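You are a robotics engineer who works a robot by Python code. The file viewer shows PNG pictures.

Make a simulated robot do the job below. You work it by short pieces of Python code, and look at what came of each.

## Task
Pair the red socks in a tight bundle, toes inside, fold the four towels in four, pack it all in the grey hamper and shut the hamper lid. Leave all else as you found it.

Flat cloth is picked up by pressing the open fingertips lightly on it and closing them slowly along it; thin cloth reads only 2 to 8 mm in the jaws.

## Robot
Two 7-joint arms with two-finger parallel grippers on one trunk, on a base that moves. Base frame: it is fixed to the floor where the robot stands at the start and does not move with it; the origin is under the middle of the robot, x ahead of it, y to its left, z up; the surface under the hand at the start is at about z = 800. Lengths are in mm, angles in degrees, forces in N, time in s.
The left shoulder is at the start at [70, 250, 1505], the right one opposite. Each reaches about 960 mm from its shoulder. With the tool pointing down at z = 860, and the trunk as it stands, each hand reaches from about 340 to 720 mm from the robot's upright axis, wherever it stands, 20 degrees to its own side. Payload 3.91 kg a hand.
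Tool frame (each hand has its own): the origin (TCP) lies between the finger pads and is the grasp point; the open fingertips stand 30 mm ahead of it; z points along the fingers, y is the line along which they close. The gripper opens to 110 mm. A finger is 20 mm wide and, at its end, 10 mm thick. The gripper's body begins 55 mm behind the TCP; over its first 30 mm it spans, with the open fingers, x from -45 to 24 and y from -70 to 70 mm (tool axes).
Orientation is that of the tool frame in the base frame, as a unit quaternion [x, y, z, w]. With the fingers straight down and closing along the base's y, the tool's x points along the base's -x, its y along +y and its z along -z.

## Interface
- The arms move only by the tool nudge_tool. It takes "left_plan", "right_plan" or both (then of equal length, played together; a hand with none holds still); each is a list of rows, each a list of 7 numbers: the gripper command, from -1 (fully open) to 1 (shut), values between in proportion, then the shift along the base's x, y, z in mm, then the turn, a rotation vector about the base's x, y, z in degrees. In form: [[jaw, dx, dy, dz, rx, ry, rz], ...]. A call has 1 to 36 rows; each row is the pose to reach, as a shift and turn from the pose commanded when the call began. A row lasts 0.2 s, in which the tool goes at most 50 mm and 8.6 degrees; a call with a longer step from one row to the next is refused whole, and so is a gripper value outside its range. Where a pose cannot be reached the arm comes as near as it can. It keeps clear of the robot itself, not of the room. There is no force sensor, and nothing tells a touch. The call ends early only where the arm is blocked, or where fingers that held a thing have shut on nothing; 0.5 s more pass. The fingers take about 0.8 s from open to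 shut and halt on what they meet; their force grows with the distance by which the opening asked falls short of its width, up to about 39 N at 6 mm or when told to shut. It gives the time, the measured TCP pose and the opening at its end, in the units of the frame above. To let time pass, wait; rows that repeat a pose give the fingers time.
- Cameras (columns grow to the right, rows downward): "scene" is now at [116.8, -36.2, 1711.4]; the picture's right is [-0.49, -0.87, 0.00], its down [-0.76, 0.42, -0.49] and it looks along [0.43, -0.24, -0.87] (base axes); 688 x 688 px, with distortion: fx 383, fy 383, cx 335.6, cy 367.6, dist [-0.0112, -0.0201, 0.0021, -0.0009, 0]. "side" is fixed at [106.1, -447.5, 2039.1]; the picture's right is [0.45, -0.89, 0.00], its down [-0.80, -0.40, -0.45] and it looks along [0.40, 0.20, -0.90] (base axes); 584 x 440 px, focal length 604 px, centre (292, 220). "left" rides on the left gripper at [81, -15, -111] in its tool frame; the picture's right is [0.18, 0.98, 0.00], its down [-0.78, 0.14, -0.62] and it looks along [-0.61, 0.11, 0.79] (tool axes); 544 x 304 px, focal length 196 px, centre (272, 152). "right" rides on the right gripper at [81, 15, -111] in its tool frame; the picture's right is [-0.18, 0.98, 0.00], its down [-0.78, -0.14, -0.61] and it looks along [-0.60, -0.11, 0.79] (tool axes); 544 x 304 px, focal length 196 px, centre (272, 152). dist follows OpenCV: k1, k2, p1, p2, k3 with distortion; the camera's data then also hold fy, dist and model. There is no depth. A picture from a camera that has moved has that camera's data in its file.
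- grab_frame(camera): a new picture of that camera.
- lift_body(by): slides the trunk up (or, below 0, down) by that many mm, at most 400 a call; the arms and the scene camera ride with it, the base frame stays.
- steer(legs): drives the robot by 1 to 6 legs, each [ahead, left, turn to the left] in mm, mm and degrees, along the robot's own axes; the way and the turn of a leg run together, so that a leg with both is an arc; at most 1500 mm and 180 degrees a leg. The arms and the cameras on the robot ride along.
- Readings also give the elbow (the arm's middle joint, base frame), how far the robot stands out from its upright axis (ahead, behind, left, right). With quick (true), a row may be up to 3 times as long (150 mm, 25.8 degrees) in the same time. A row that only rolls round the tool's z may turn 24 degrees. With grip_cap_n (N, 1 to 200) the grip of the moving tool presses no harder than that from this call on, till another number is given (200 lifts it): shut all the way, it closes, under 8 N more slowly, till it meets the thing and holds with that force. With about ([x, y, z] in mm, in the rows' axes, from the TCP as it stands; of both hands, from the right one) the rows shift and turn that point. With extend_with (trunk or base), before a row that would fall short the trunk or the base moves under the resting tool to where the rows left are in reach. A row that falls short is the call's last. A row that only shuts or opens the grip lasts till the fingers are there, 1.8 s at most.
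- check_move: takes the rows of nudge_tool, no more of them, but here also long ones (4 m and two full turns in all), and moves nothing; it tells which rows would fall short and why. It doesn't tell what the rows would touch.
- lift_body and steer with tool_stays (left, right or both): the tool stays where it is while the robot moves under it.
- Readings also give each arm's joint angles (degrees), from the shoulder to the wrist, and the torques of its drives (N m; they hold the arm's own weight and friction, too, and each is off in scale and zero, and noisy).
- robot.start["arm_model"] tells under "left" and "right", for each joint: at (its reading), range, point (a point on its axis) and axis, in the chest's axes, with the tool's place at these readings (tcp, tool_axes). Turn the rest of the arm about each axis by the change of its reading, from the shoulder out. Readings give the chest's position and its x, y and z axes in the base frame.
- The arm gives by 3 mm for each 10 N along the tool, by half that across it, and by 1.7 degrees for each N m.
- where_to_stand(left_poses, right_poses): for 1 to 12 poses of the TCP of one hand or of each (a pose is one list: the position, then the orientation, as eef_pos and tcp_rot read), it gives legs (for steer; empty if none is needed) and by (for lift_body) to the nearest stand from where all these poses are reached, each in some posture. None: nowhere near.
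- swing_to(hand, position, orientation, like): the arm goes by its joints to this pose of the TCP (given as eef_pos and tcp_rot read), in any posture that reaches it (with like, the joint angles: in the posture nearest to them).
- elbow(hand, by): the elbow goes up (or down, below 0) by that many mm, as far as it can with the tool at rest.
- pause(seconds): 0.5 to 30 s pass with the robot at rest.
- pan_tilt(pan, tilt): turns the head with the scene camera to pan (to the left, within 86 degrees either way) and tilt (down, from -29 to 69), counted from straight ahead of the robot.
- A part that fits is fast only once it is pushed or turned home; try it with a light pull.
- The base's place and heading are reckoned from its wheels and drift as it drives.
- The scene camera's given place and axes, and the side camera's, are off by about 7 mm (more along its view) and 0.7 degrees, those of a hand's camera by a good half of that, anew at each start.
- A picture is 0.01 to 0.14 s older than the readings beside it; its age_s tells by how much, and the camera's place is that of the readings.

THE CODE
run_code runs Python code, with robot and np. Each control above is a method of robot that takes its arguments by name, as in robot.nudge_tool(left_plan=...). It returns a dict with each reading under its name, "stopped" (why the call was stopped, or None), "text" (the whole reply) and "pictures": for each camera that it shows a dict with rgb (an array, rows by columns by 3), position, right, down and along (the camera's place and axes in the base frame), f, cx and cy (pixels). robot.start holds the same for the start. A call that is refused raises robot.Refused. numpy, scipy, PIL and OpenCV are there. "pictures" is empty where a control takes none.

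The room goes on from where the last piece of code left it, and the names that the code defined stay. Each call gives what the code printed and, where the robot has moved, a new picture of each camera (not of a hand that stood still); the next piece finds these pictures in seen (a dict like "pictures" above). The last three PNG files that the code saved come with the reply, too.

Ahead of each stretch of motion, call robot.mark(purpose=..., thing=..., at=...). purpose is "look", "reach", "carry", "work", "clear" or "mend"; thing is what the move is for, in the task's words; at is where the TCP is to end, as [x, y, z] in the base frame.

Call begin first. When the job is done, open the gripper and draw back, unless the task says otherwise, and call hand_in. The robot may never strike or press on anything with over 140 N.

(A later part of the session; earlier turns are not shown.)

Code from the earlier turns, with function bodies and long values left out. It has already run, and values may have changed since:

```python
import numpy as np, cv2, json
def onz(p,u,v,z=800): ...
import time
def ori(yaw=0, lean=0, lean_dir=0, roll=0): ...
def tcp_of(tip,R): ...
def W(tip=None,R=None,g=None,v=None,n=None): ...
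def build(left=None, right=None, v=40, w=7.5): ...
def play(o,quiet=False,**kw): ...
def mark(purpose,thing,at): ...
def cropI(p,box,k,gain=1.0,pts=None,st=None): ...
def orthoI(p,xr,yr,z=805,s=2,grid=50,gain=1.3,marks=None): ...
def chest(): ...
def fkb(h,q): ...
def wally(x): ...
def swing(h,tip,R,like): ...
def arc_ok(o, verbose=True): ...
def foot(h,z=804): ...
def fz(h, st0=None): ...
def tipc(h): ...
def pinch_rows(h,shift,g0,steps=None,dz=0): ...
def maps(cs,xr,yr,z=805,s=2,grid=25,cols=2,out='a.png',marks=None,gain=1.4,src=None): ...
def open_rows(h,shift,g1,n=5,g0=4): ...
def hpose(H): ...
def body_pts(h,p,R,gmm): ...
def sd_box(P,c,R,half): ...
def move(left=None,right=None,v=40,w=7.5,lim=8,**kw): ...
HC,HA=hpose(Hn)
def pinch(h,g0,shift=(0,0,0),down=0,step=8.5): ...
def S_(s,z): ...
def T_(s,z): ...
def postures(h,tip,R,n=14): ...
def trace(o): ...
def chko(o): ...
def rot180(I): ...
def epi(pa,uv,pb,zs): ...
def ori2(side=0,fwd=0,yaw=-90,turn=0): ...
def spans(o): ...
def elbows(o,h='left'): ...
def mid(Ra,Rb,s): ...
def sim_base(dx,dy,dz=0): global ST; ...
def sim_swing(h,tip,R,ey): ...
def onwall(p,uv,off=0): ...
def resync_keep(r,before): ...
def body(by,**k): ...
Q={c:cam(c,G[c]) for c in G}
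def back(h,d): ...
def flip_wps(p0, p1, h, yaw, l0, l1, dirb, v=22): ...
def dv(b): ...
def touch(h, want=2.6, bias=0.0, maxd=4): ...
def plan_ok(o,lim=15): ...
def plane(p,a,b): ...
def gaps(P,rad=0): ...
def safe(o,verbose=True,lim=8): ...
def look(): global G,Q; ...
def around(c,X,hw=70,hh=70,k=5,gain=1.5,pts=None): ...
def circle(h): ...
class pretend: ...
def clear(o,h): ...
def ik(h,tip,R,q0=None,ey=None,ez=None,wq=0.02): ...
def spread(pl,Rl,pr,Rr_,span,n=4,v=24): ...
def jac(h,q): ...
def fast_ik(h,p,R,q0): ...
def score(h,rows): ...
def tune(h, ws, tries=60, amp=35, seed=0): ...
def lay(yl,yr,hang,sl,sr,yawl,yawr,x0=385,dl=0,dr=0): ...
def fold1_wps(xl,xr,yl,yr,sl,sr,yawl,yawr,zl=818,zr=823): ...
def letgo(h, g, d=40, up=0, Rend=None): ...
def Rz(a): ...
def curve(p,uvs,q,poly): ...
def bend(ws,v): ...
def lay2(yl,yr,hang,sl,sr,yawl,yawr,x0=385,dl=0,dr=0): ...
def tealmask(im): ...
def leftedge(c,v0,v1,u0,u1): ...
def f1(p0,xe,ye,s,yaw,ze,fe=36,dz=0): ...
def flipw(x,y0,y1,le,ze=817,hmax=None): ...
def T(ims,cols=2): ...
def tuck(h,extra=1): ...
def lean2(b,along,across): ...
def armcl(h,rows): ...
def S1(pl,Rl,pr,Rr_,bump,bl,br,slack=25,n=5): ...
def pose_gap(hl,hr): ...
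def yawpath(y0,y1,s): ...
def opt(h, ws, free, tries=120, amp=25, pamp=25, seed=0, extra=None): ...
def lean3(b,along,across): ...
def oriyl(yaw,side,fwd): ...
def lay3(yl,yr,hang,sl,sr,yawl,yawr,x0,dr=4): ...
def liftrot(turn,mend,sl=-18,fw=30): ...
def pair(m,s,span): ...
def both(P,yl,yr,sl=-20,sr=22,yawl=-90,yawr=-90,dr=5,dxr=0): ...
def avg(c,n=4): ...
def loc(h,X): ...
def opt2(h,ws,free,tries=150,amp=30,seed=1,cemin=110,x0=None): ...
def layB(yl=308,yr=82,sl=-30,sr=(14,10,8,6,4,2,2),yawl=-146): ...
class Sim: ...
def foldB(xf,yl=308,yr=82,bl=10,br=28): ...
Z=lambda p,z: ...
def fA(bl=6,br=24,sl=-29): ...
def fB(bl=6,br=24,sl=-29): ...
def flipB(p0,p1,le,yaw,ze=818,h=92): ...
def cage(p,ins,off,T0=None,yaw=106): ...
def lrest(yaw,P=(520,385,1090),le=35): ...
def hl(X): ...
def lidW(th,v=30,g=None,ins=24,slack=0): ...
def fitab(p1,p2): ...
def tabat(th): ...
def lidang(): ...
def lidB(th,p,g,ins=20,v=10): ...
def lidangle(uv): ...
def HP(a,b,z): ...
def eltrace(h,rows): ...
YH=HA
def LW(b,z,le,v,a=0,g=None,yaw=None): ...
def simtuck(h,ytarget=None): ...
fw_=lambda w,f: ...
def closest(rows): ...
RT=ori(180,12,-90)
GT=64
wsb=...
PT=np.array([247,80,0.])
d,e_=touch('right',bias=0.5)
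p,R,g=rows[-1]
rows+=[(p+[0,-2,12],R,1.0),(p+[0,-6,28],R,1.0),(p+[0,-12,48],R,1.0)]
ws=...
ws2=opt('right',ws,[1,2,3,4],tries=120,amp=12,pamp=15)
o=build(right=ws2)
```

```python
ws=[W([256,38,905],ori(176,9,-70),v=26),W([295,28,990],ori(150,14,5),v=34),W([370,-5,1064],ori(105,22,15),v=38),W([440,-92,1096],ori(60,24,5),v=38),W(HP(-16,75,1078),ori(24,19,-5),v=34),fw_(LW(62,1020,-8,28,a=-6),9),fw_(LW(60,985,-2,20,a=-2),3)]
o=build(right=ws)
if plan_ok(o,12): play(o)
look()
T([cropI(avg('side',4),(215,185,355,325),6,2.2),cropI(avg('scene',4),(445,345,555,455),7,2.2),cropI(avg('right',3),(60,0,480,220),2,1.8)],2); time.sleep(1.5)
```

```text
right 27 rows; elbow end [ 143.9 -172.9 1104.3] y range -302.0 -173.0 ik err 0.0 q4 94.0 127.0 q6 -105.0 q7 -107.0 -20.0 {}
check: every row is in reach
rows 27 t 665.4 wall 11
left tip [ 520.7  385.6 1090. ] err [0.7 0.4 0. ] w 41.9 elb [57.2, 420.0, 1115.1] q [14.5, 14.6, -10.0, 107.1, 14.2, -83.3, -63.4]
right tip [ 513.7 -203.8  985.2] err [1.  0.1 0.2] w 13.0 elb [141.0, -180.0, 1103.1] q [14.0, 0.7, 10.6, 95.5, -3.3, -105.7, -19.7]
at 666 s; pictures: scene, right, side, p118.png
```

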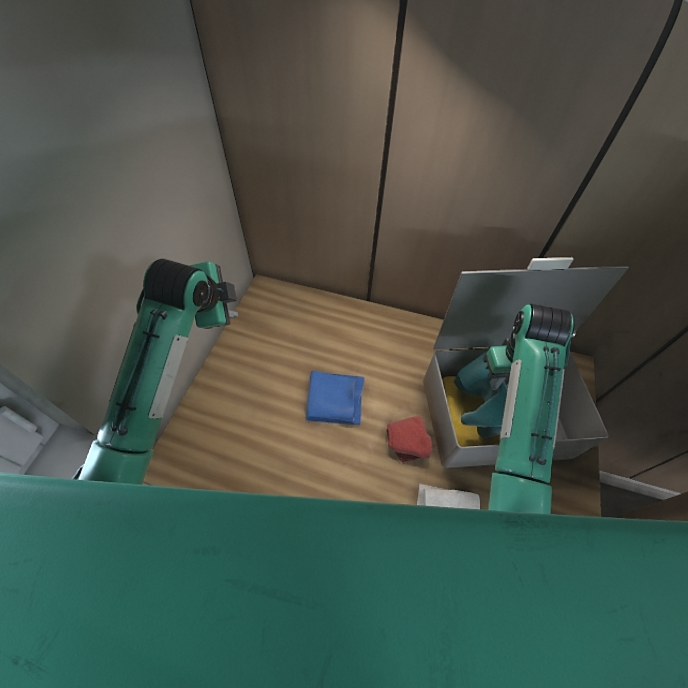

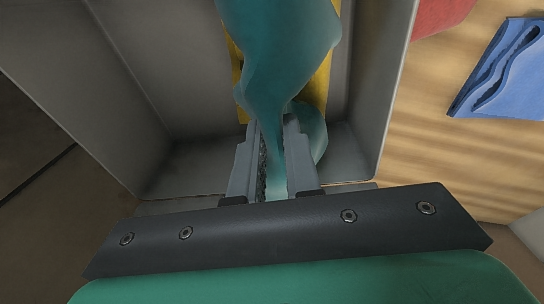

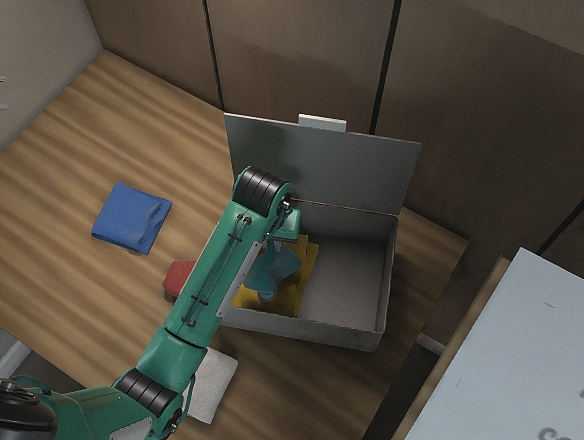

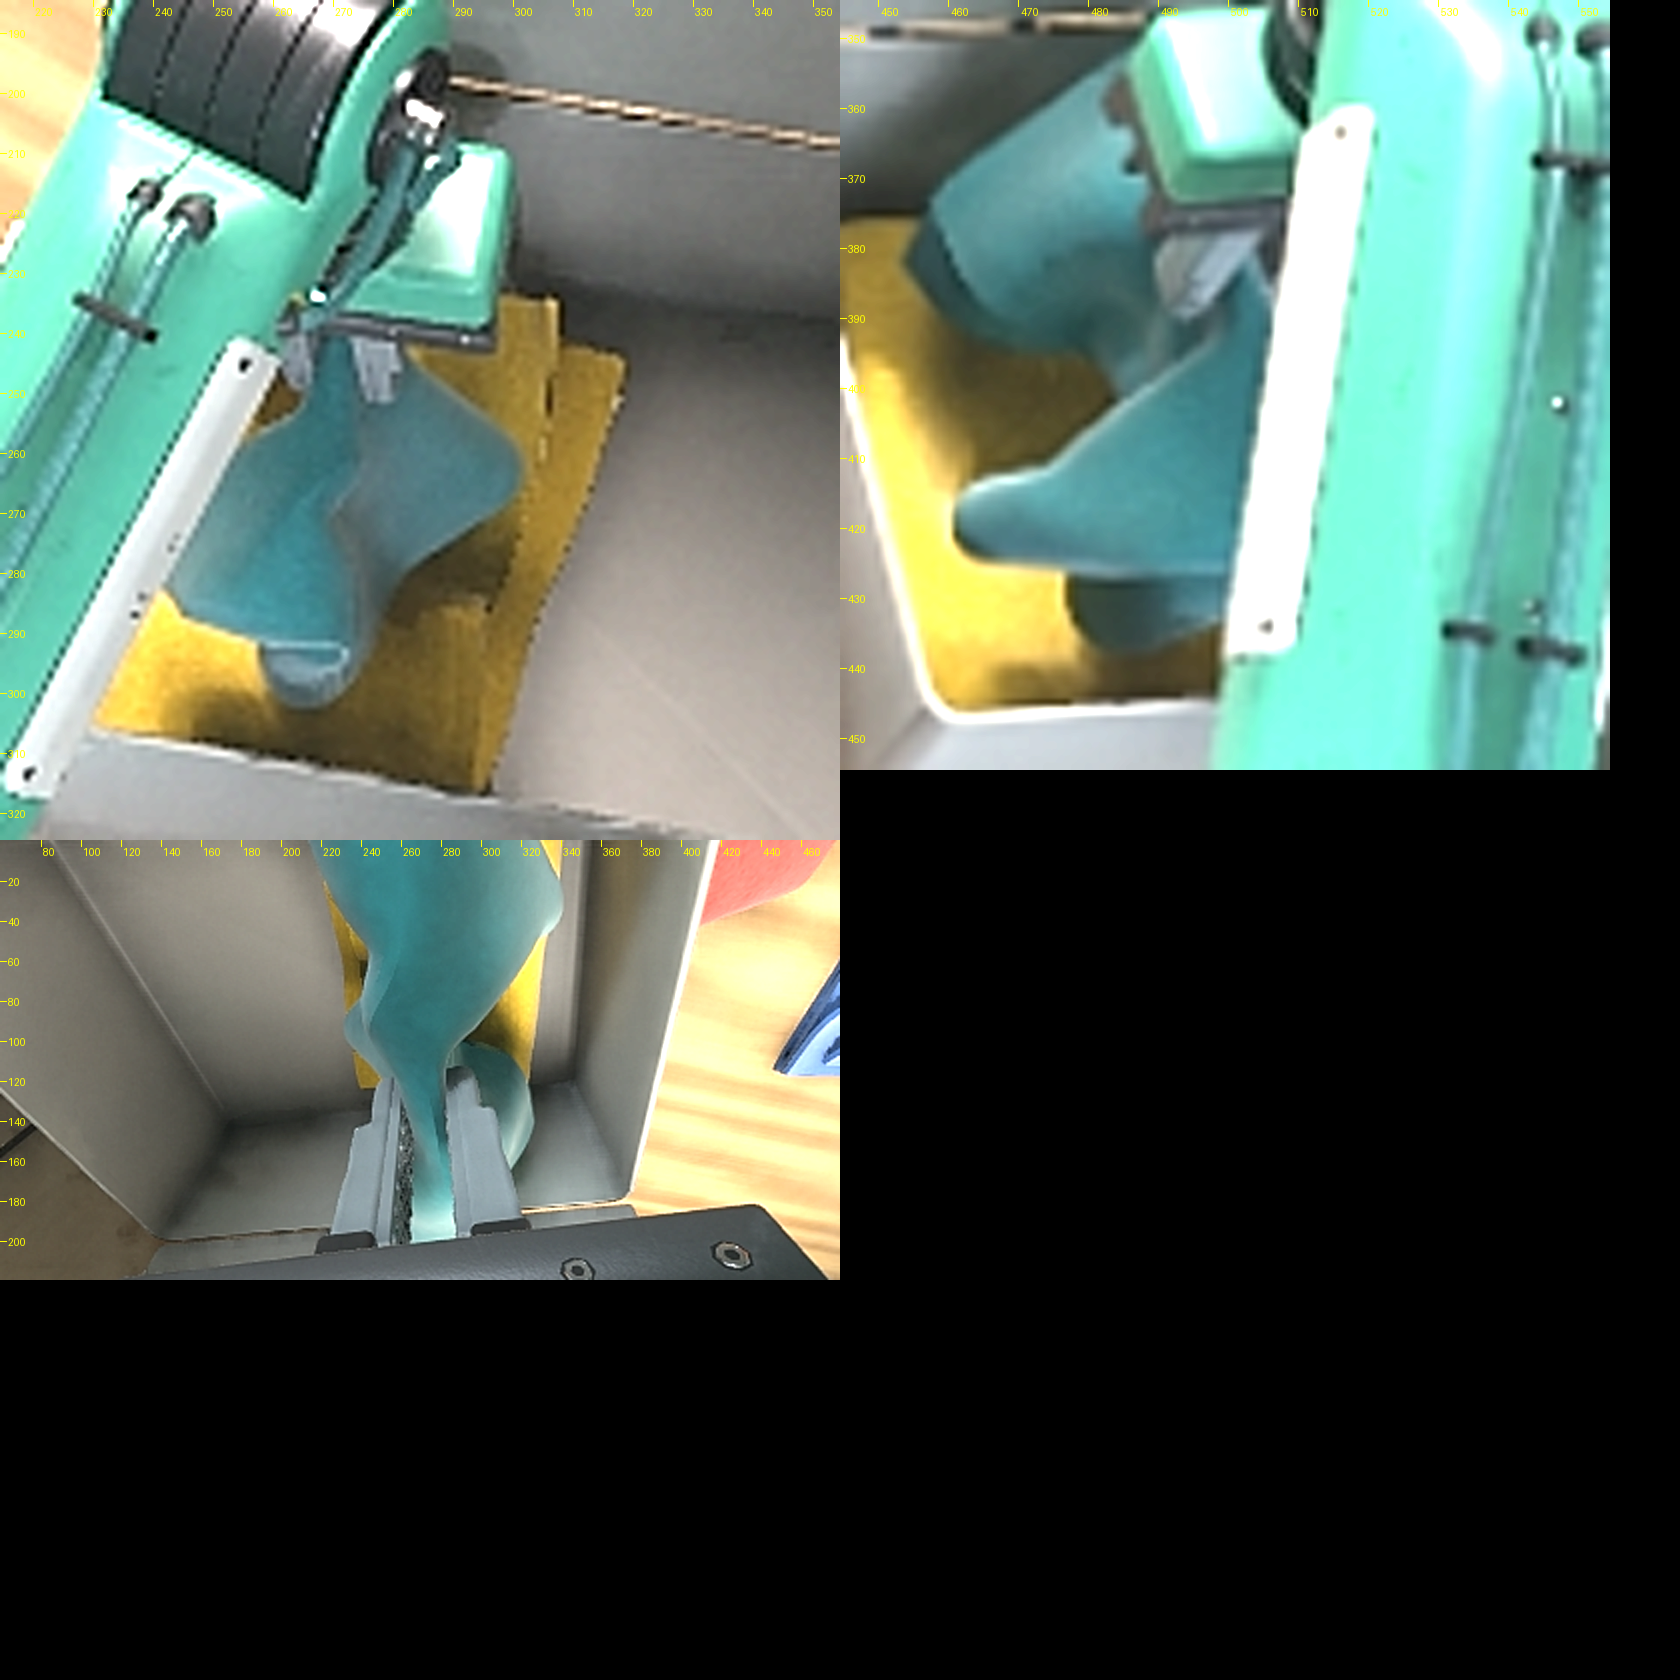

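```python
o=build(right=[LW(74,968,8,16),LW(46,946,12,18),LW(4,922,12,22),LW(-38,896,8,22),LW(-68,868,-3,20)]); print(eltrace('right',o['right'])[::3]); print(closest(o['right'])[-3:])
if plan_ok(o,8): play(o)
look()
T([cropI(avg('side',4),(235,195,395,345),6,2.2),cropI(avg('scene',4),(455,355,575,455),7,2.2),cropI(avg('right',3),(60,0,480,220),2,1.8)],2); time.sleep(1.5)
```

```text
[[154, -175, 1107], [170, -217, 1114], [184, -246, 1123], [183, -258, 1125]]
[(-10, 10, -69, -25), (-10, 10, -79, -35), (-24, 45, -88, 16)]
right 10 rows; elbow end [ 182.5 -258.7 1125.3] y range -259.0 -176.0 ik err 0.0 q4 66.0 91.0 q6 -107.0 q7 -27.0 -19.0 {'hand-hamper': (22, 9)}
check: every row is in reach
rows 10 t 669.5 wall 5
left tip [ 520.2  385.6 1090.1] err [0.2 0.4 0.1] w 41.9 elb [57.0, 420.0, 1116.2] q [14.4, 14.6, -10.0, 107.0, 14.2, -83.2, -63.4]
right tip [ 551.  -325.7  868.5] err [1.1 0.3 0.5] w 13.0 elb [184.0, -240.2, 1122.1] q [19.5, 9.9, 17.4, 66.6, 0.9, -86.8, -27.7]
at 670 s; pictures: scene, right, side, p119.png
```

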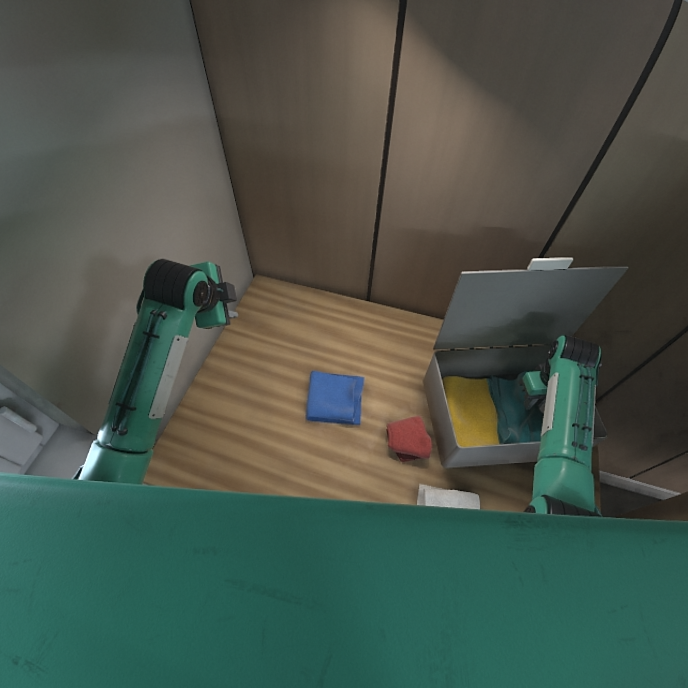

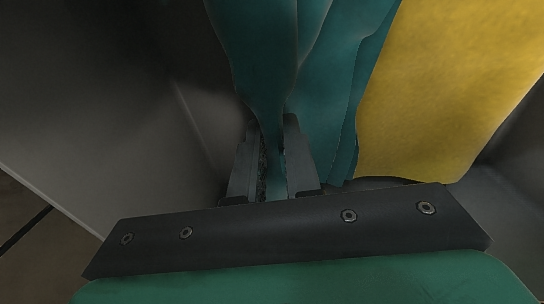

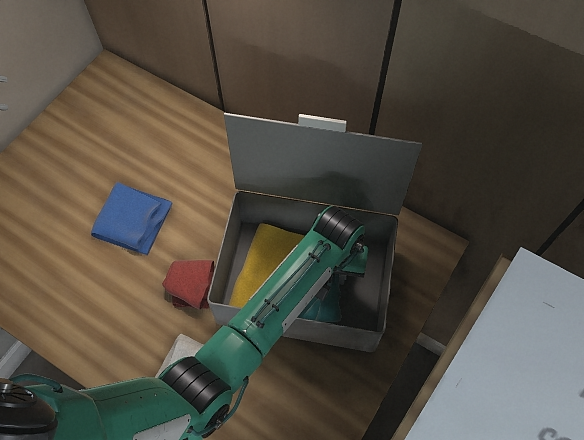

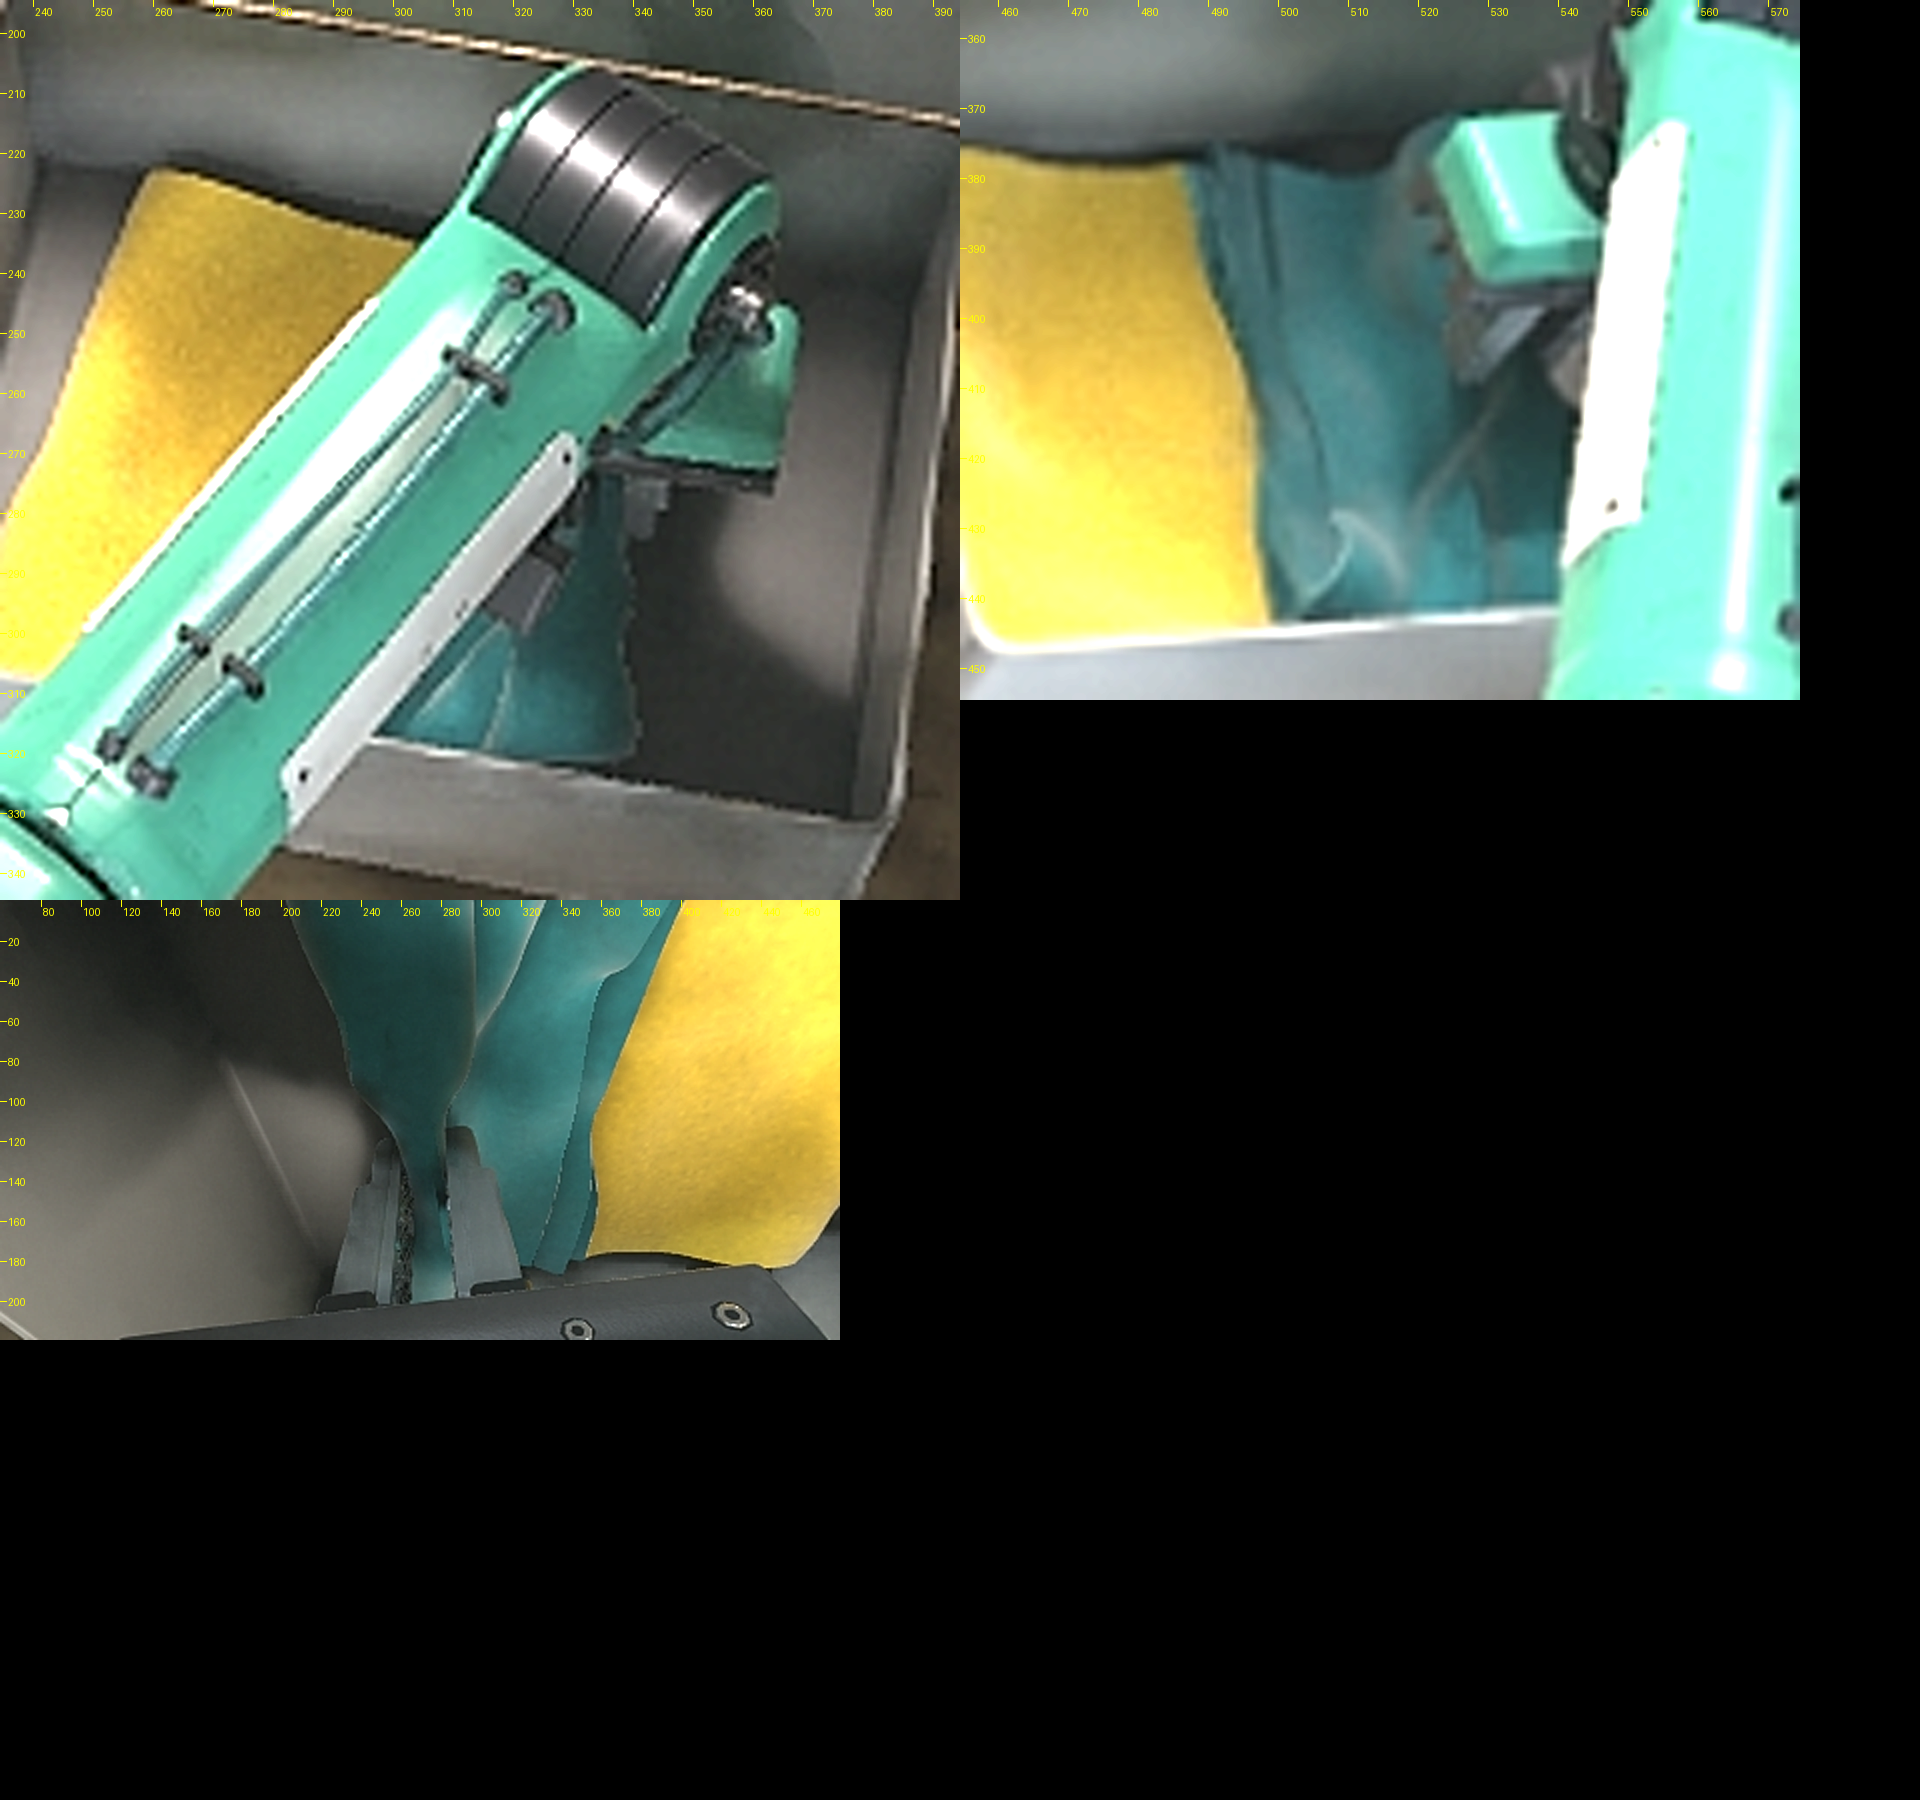

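```python
o=build(right=[LW(-91,843,-14,16,a=2),LW(-108,826,-24,10,a=3),dict(LW(-110,833,-24,10,a=3,g=44),n=3),LW(-100,872,-20,18,a=3),LW(-84,940,-12,28,a=0)]); print(closest(o['right'])); print(eltrace('right',o['right'])[::3])
mark('clear','teal towel: let go in the hamper',o['right'][-1][0])
if plan_ok(o,5): play(o)
look()
T([cropI(avg('side',4),(235,195,395,345),6,2.4),cropI(avg('scene',4),(455,355,575,455),7,2.4),cropI(avg('right',3),(60,0,480,220),2,2.2)],2); time.sleep(1.5)
```

```text
[(-23, 46, -147, 12), (-22, 47, -148, 15), (-103, 47, -149, 21), (-102, 48, -150, 21), (-102, 48, -147, 24), (-102, 48, -148, 23), (-102, 48, -148, 22), (-102, 48, -149, 22), (-102, 48, -149, 22), (-21, 48, -132, 14), (-21, 48, -127, 6), (-8, 12, -122, -44), (-10, 10, -115, -53)]
[[185, -241, 1124], [184, -242, 1124], [183, -242, 1123], [176, -242, 1120], [177, -242, 1121]]
right 13 rows; elbow end [ 177.  -242.5 1120.5] y range -243.0 -241.0 ik err 0.0 q4 57.0 78.0 q6 -93.0 q7 -25.0 -15.0 {'hand-hamper': (11, 3)}
check: every row is in reach
rows 13 t 672.7 wall 7
left tip [ 520.2  385.3 1090.4] err [0.2 0.1 0.4] w 41.9 elb [57.0, 420.0, 1116.2] q [14.5, 14.6, -10.0, 107.0, 14.2, -83.2, -63.4]
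right tip [ 554.3 -341.4  940.6] err [-0.2  0.3  0.6] w 44.0 elb [172.9, -244.0, 1117.7] q [17.7, 10.4, 14.3, 79.4, -5.7, -93.7, -25.3]
at 673 s; pictures: scene, right, side, p120.png
```

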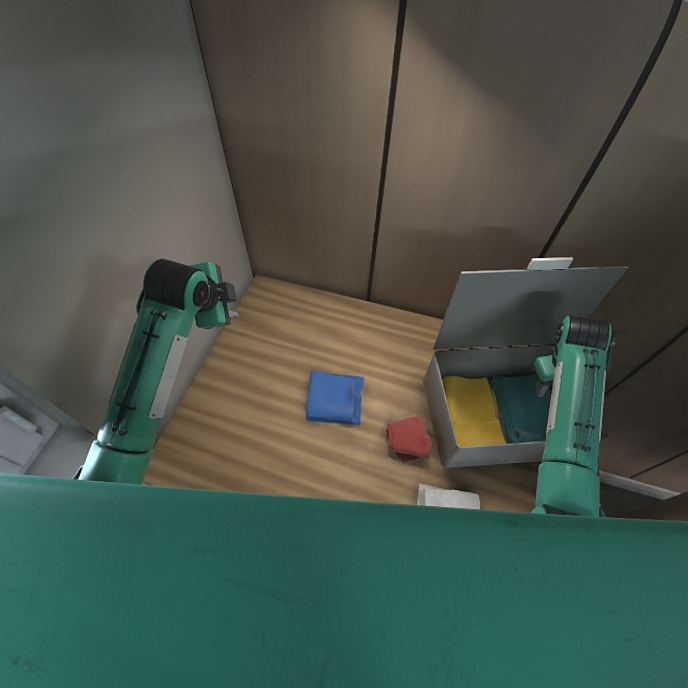

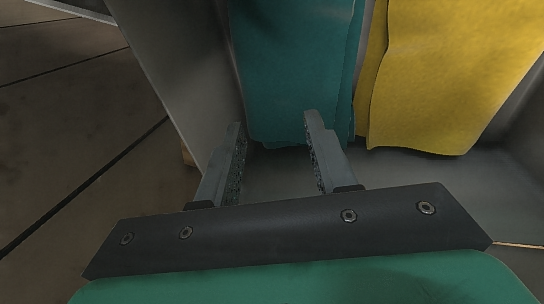

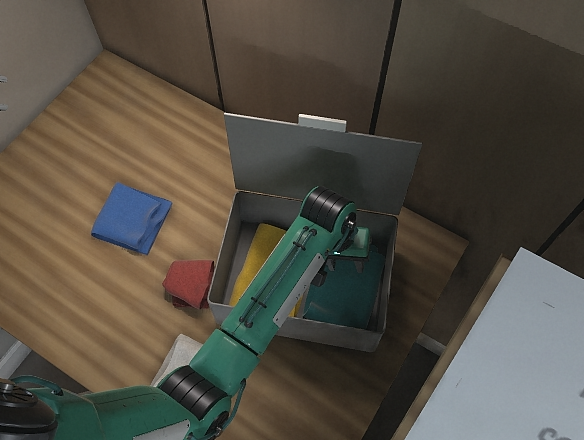

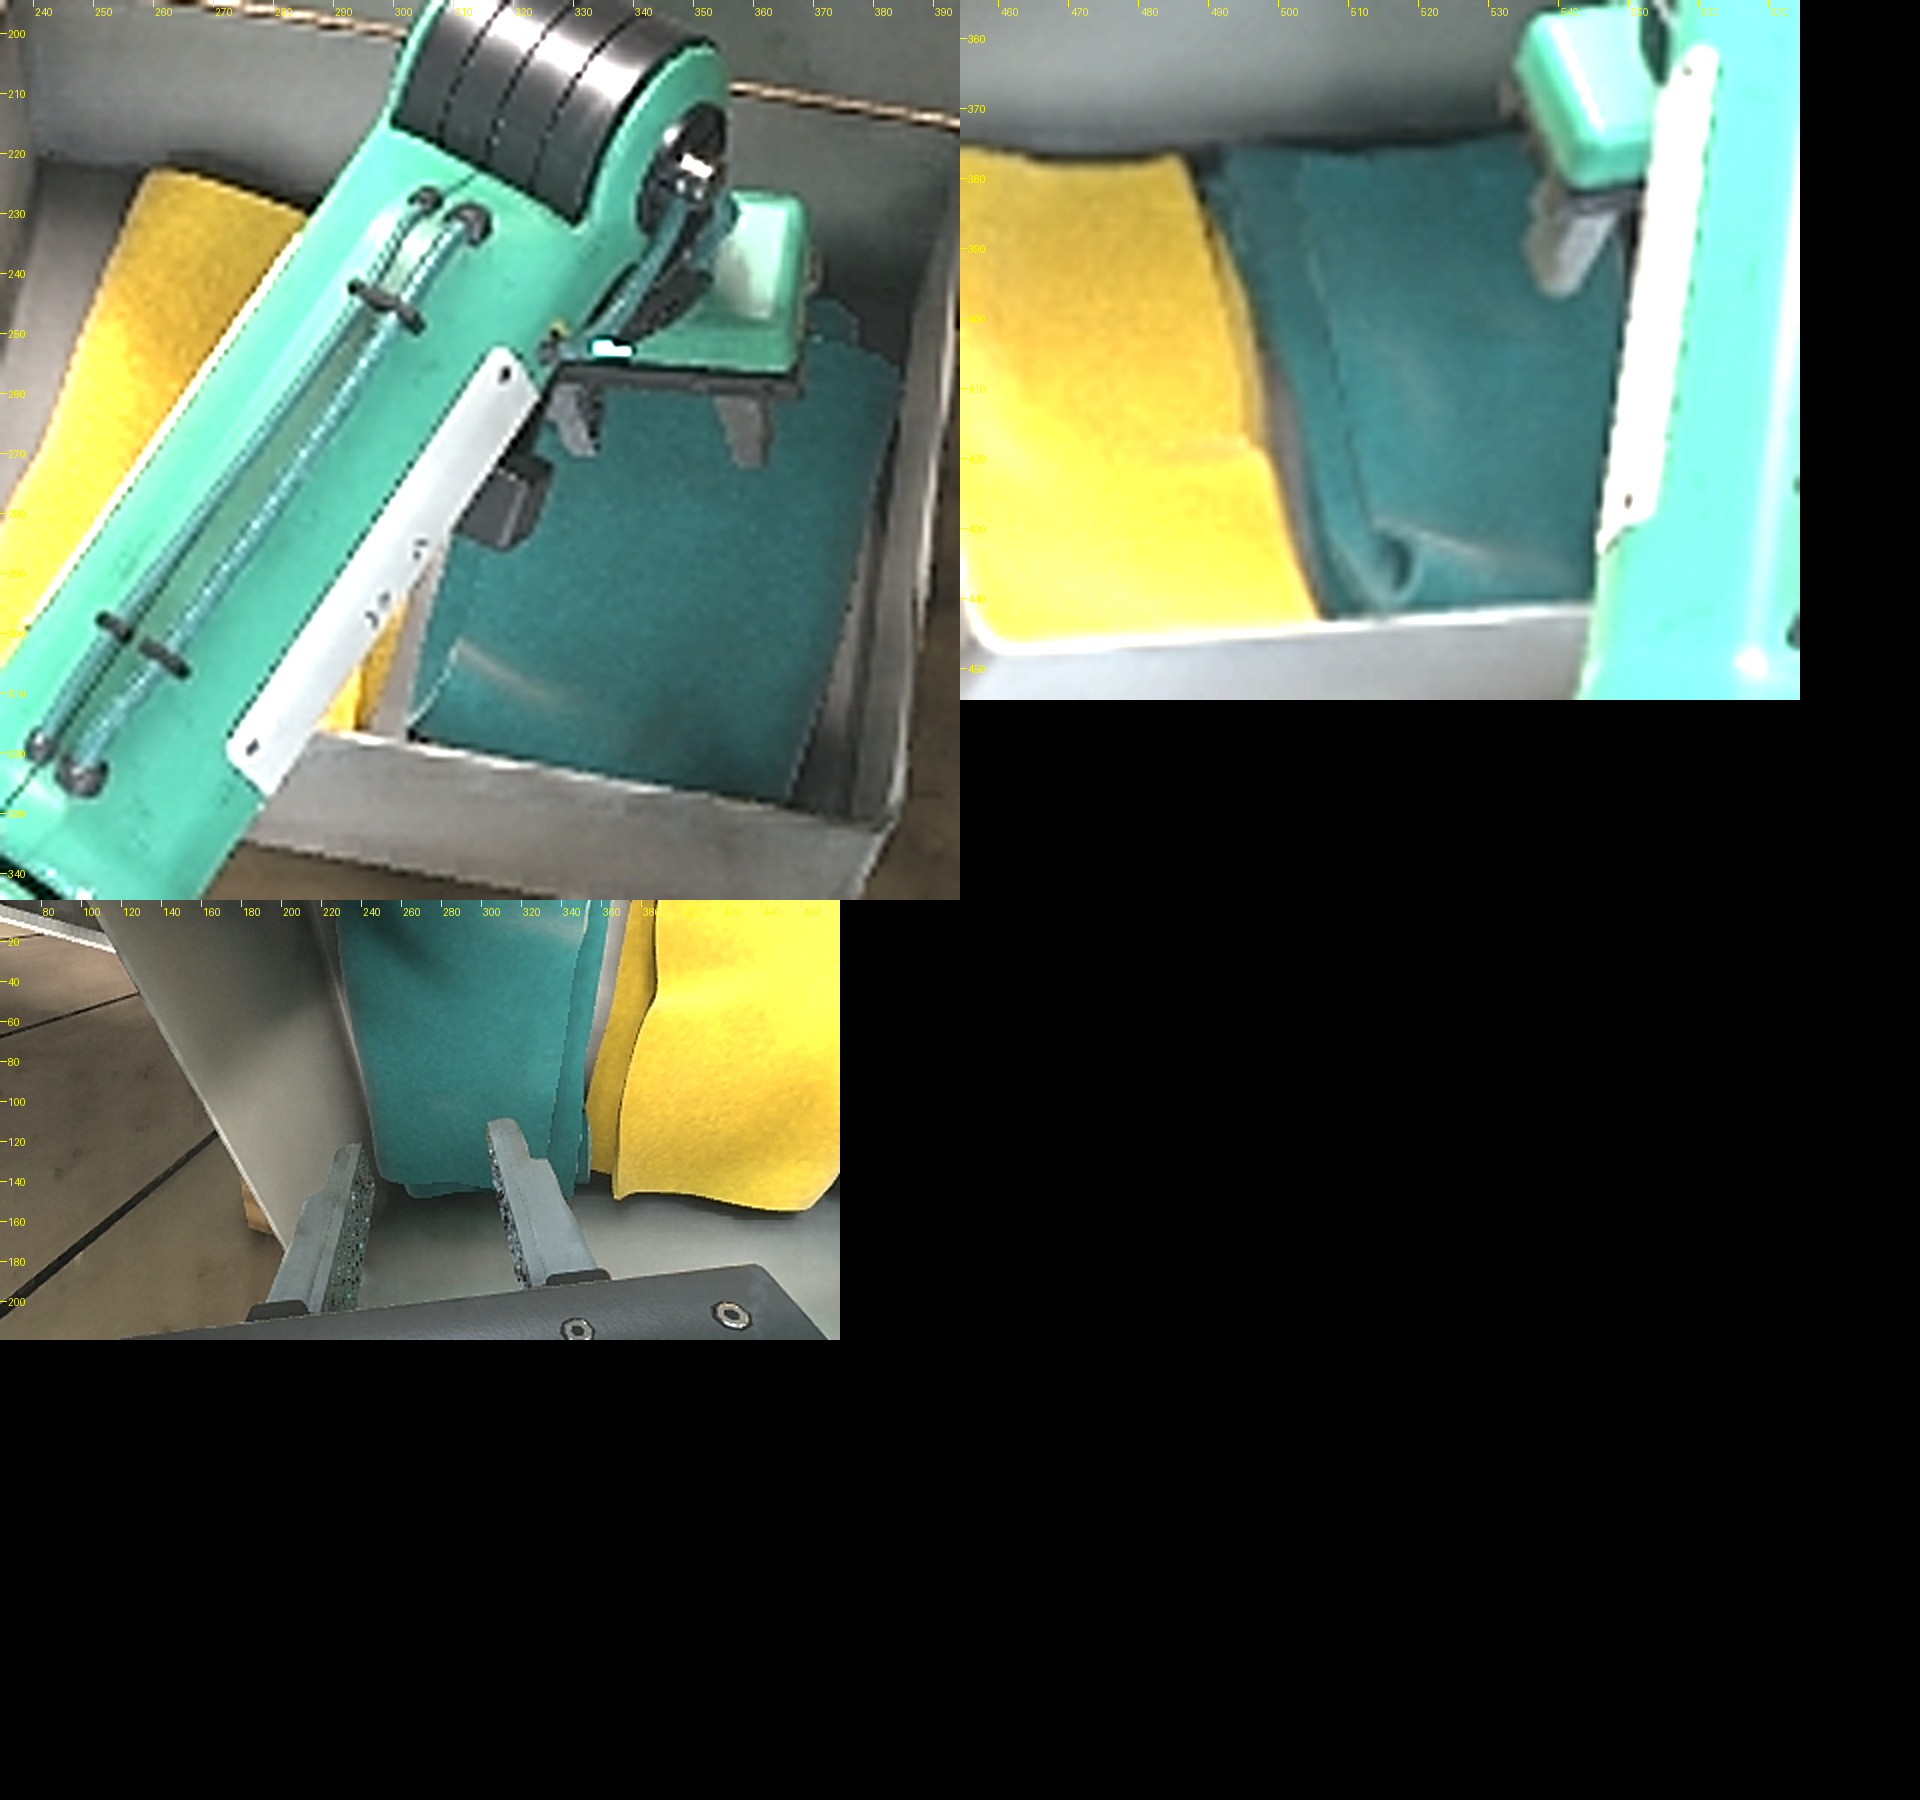

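```python
for uv,z in(((180,334),815),((238,361),820),((210,424),820),((148,392),812)): print(onz(Q['side'],*uv,z))
PW=np.array([250,-198,0.]); RW=ori(0,12,90); GW=62
wa=[fw_(LW(-62,992,-8,30,a=-34,g=GW),4)]
wb=[W([400,-275,1008],ori(8,12,20),v=40),W([300,-228,965],ori(3,10,50),v=40),W([258,-204,900],ori(0,11,85),v=36),W(Z(PW,856),RW,v=20)]
o=build(right=wa+wb); print(eltrace('right',o['right'])); print(plan_ok(o,12))
```

```text
[314.4 -83.8 815. ]
[ 318.3 -218.   820. ]
[ 188.7 -228.5  820. ]
[186.7 -87.5 812. ]
[[164, -244, 1116], [147, -241, 1109], [122, -230, 1101], [87, -212, 1092], [48, -193, 1087], [12, -182, 1086], [-23, -166, 1090], [-56, -148, 1096], [-77, -135, 1103], [-93, -125, 1108], [-97, -121, 1111], [-99, -120, 1111], [-98, -121, 1111]]
right 13 rows; elbow end [ -97.5 -121.5 1110.6] y range -244.0 -121.0 ik err 0.0 q4 85.0 123.0 q6 -106.0 q7 -27.0 -19.0 {}
check: every row is in reach
True
at 673 s; pictures: scene, side
```

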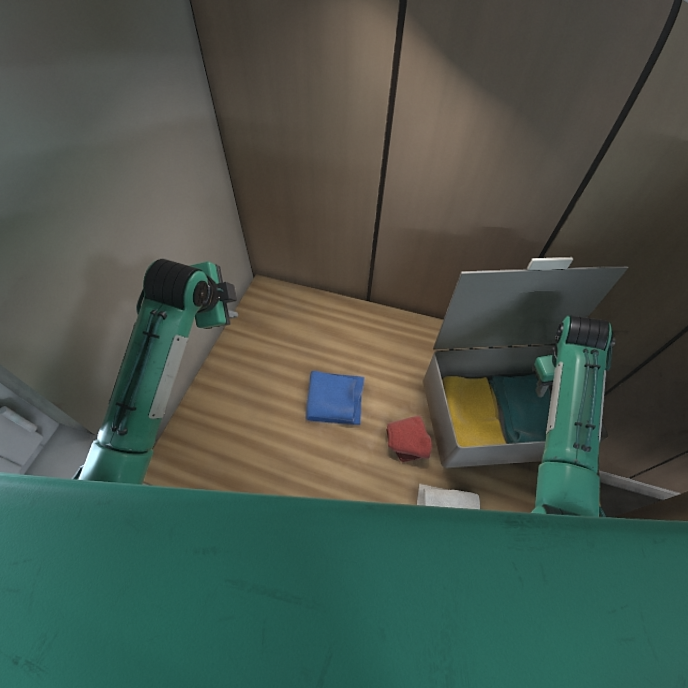

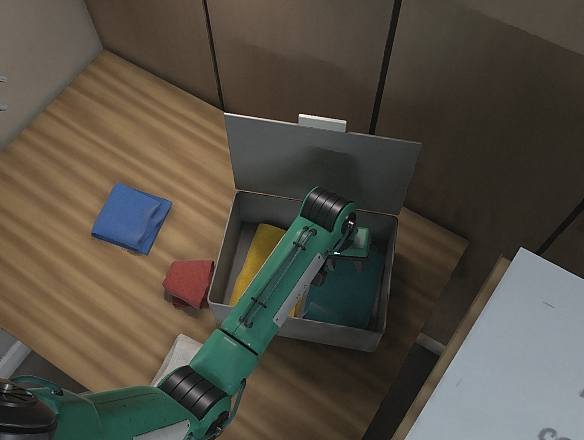

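```python
PW=np.array([251,-199,0.]); RW=ori(4,12,94)
wa=[LW(-62,985,-8,30,a=-26,g=GW)]
mark('reach','white towel: its folded edge, to pack it',tcp_of(Z(PW,810),RW))
o=build(right=wa); play(o,quiet=True); I1=avg('right',3)
wb=[W([410,-280,1010],ori(10,11,20),v=40),W([300,-228,965],ori(6,10,50),v=40),W([258,-204,900],ori(4,11,88),v=36),W(Z(PW,856),RW,v=20)]
o=build(right=wb)
if plan_ok(o,12): play(o)
look()
T([cropI(I1,(150,0,480,170),3,2.4),orthoI(Q['right'],(150,350),(-260,-50),815,3,20,1.1),cropI(avg('side',4),(205,195,395,345),5,2.4)],2); time.sleep(1.5)
```

```text
right 11 rows; elbow end [-103.7 -156.3 1108.3] y range -228.0 -156.0 ik err 0.0 q4 99.0 123.0 q6 -107.0 q7 -26.0 -17.0 {}
check: every row is in reach
rows 11 t 676.0 wall 1
left tip [ 520.3  385.6 1090.2] err [0.3 0.4 0.2] w 41.9 elb [58.0, 420.1, 1115.1] q [14.6, 14.5, -10.0, 106.8, 14.2, -83.2, -63.4]
right tip [ 251.2 -198.3  856.3] err [0.1 0.7 0.4] w 62.0 elb [-106.9, -153.9, 1109.0] q [-21.2, -8.3, 20.6, 110.1, 11.5, -90.7, -18.3]
at 676 s; pictures: scene, right, side, p121.png
```

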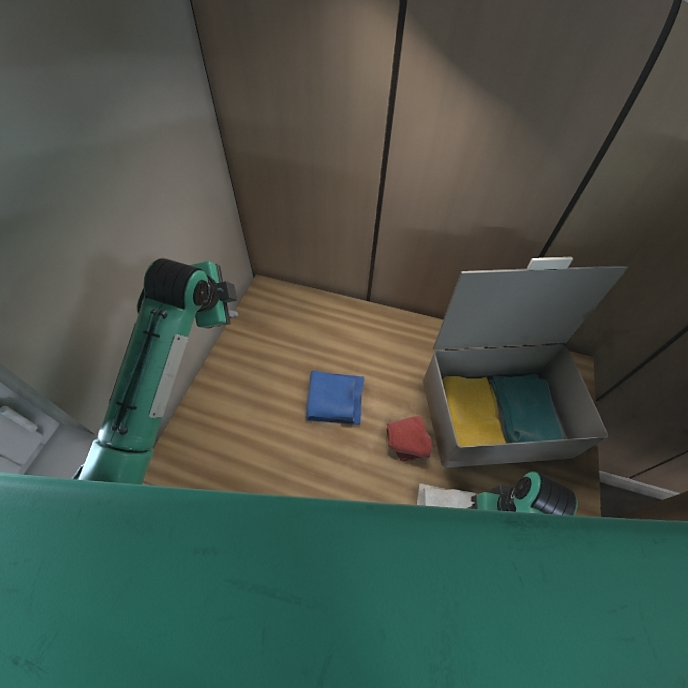

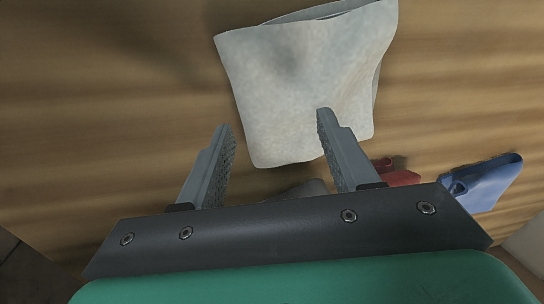

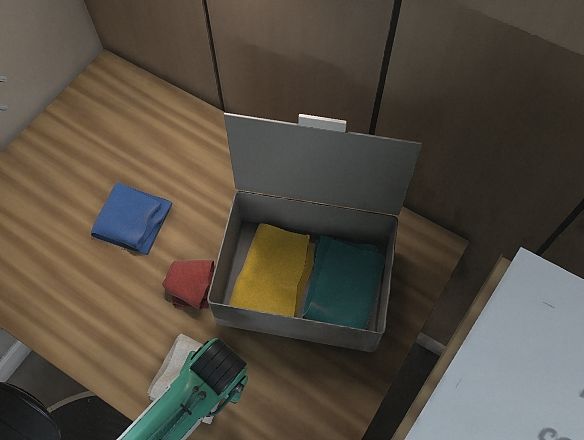

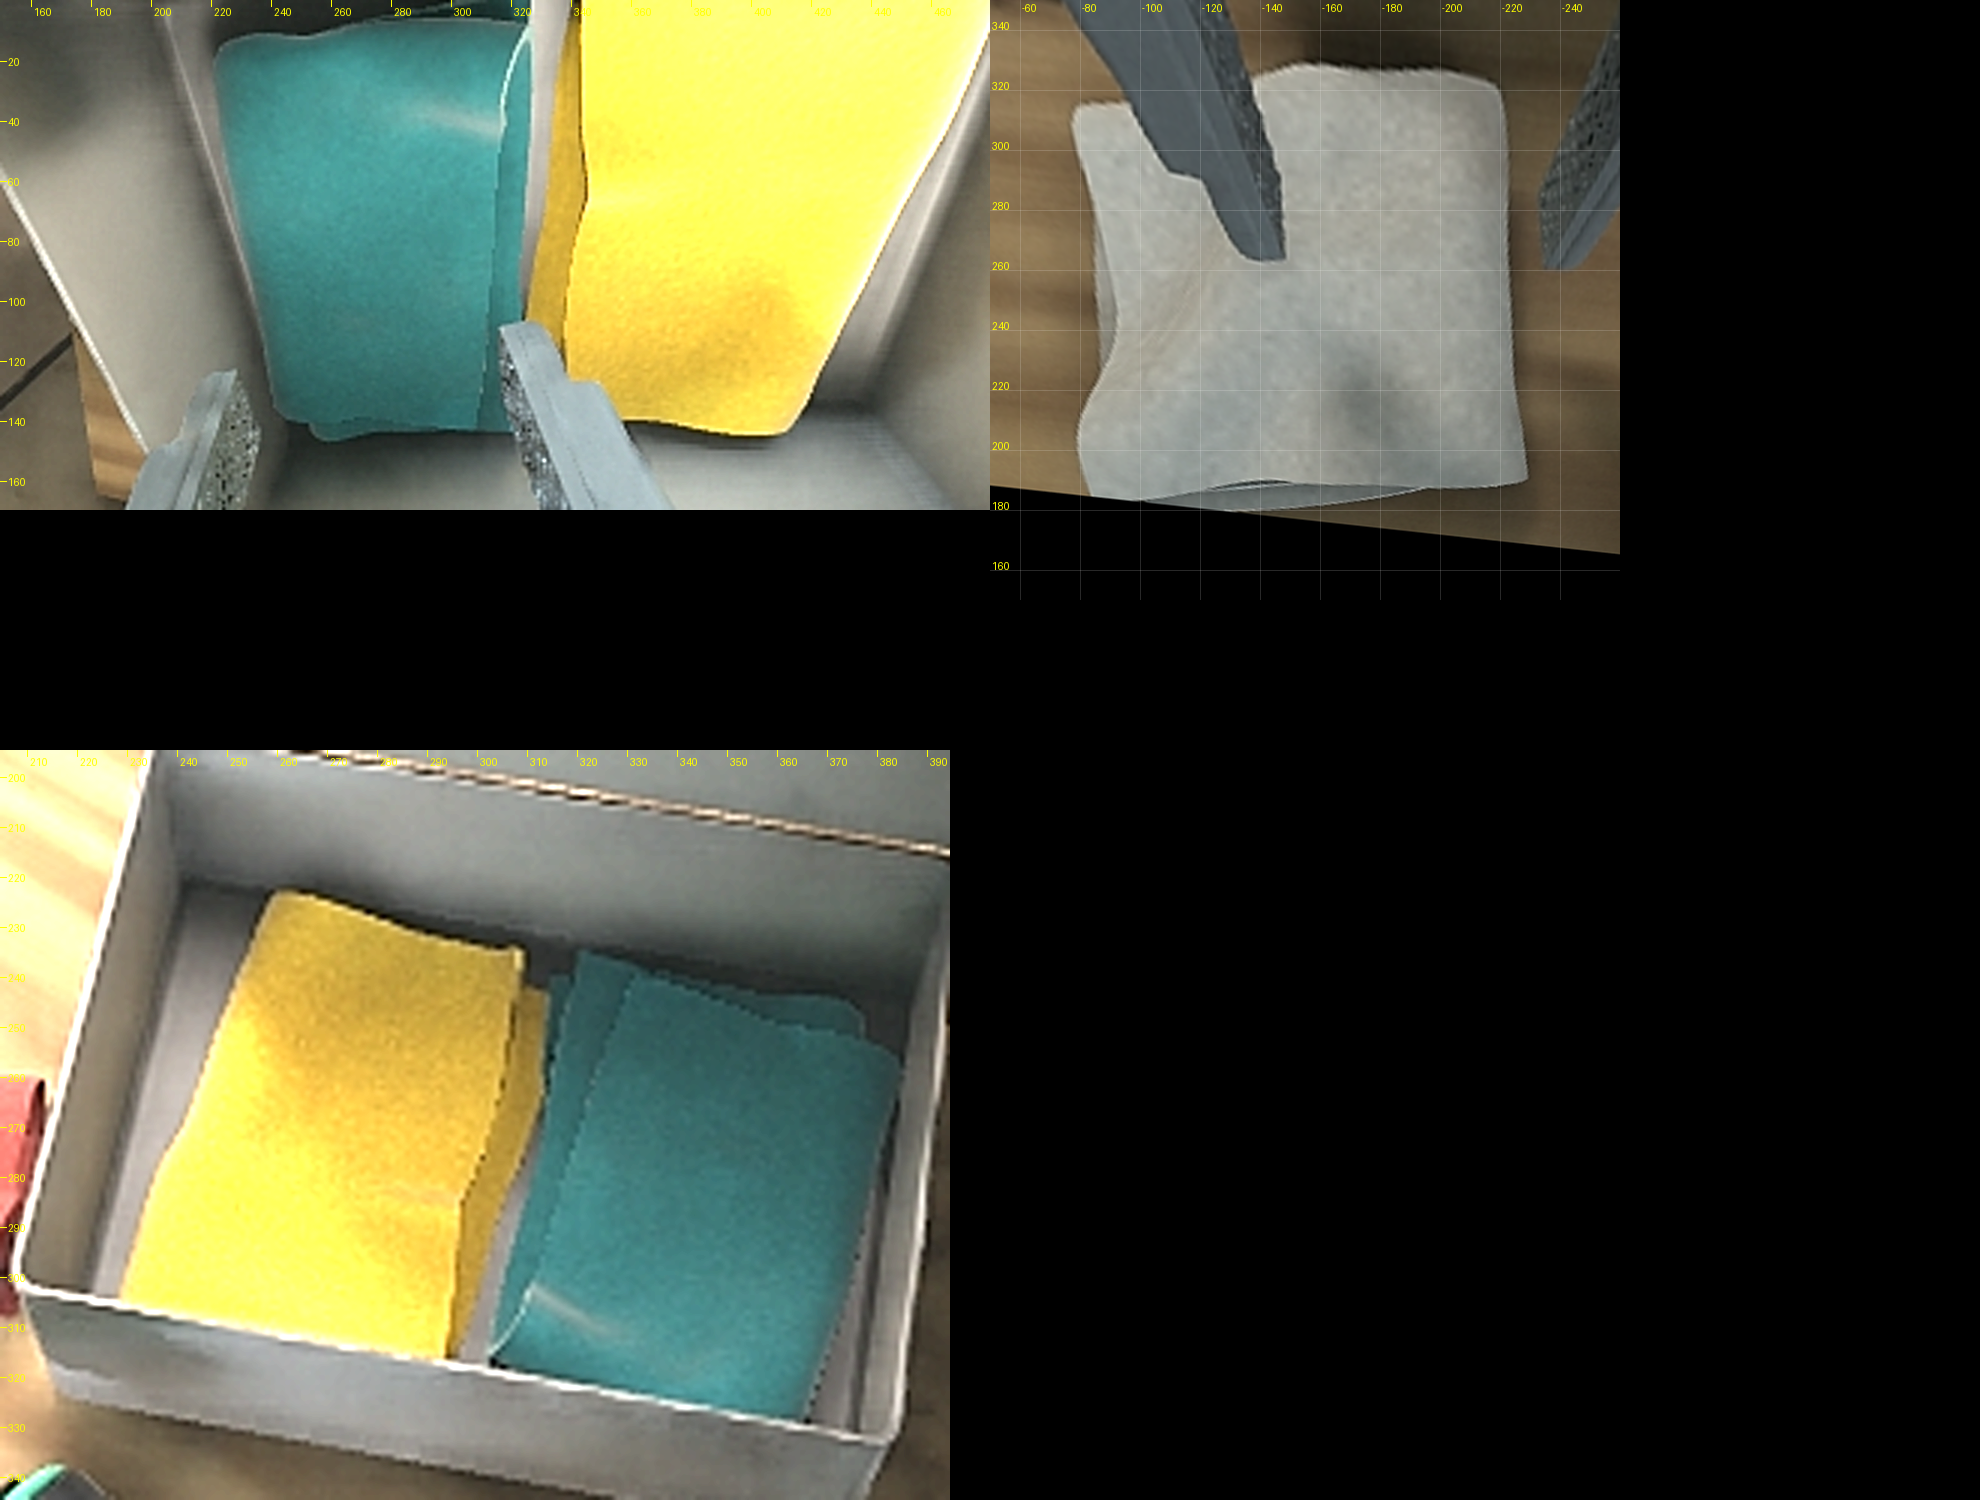

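```python
T([cropI(avg('side',10),(290,222,350,272),14,3.2),cropI(avg('scene',10),(470,365,520,405),16,3.0)],2); time.sleep(1.5)
for nm,uv,z in(('teal top',(331,239),822),('teal 3',(320.5,235),818),('teal low',(315,240),809),('teal closed top',(384,257),825),('teal closed 2',(375,245),822),('yel top',(308.5,234.5),822)): print(nm,hl(onz(Q['side'],*uv,z)))
```

```text
teal top [105.4 -41.  822. ]
teal 3 [112.6 -16.6 818. ]
teal low [102.5  -6.3 809. ]
teal closed top [  82.7 -160.   825. ]
teal closed 2 [ 108.7 -137.6  822. ]
yel top [107.1   9.4 822. ]
at 676 s; pictures: p122.png
```

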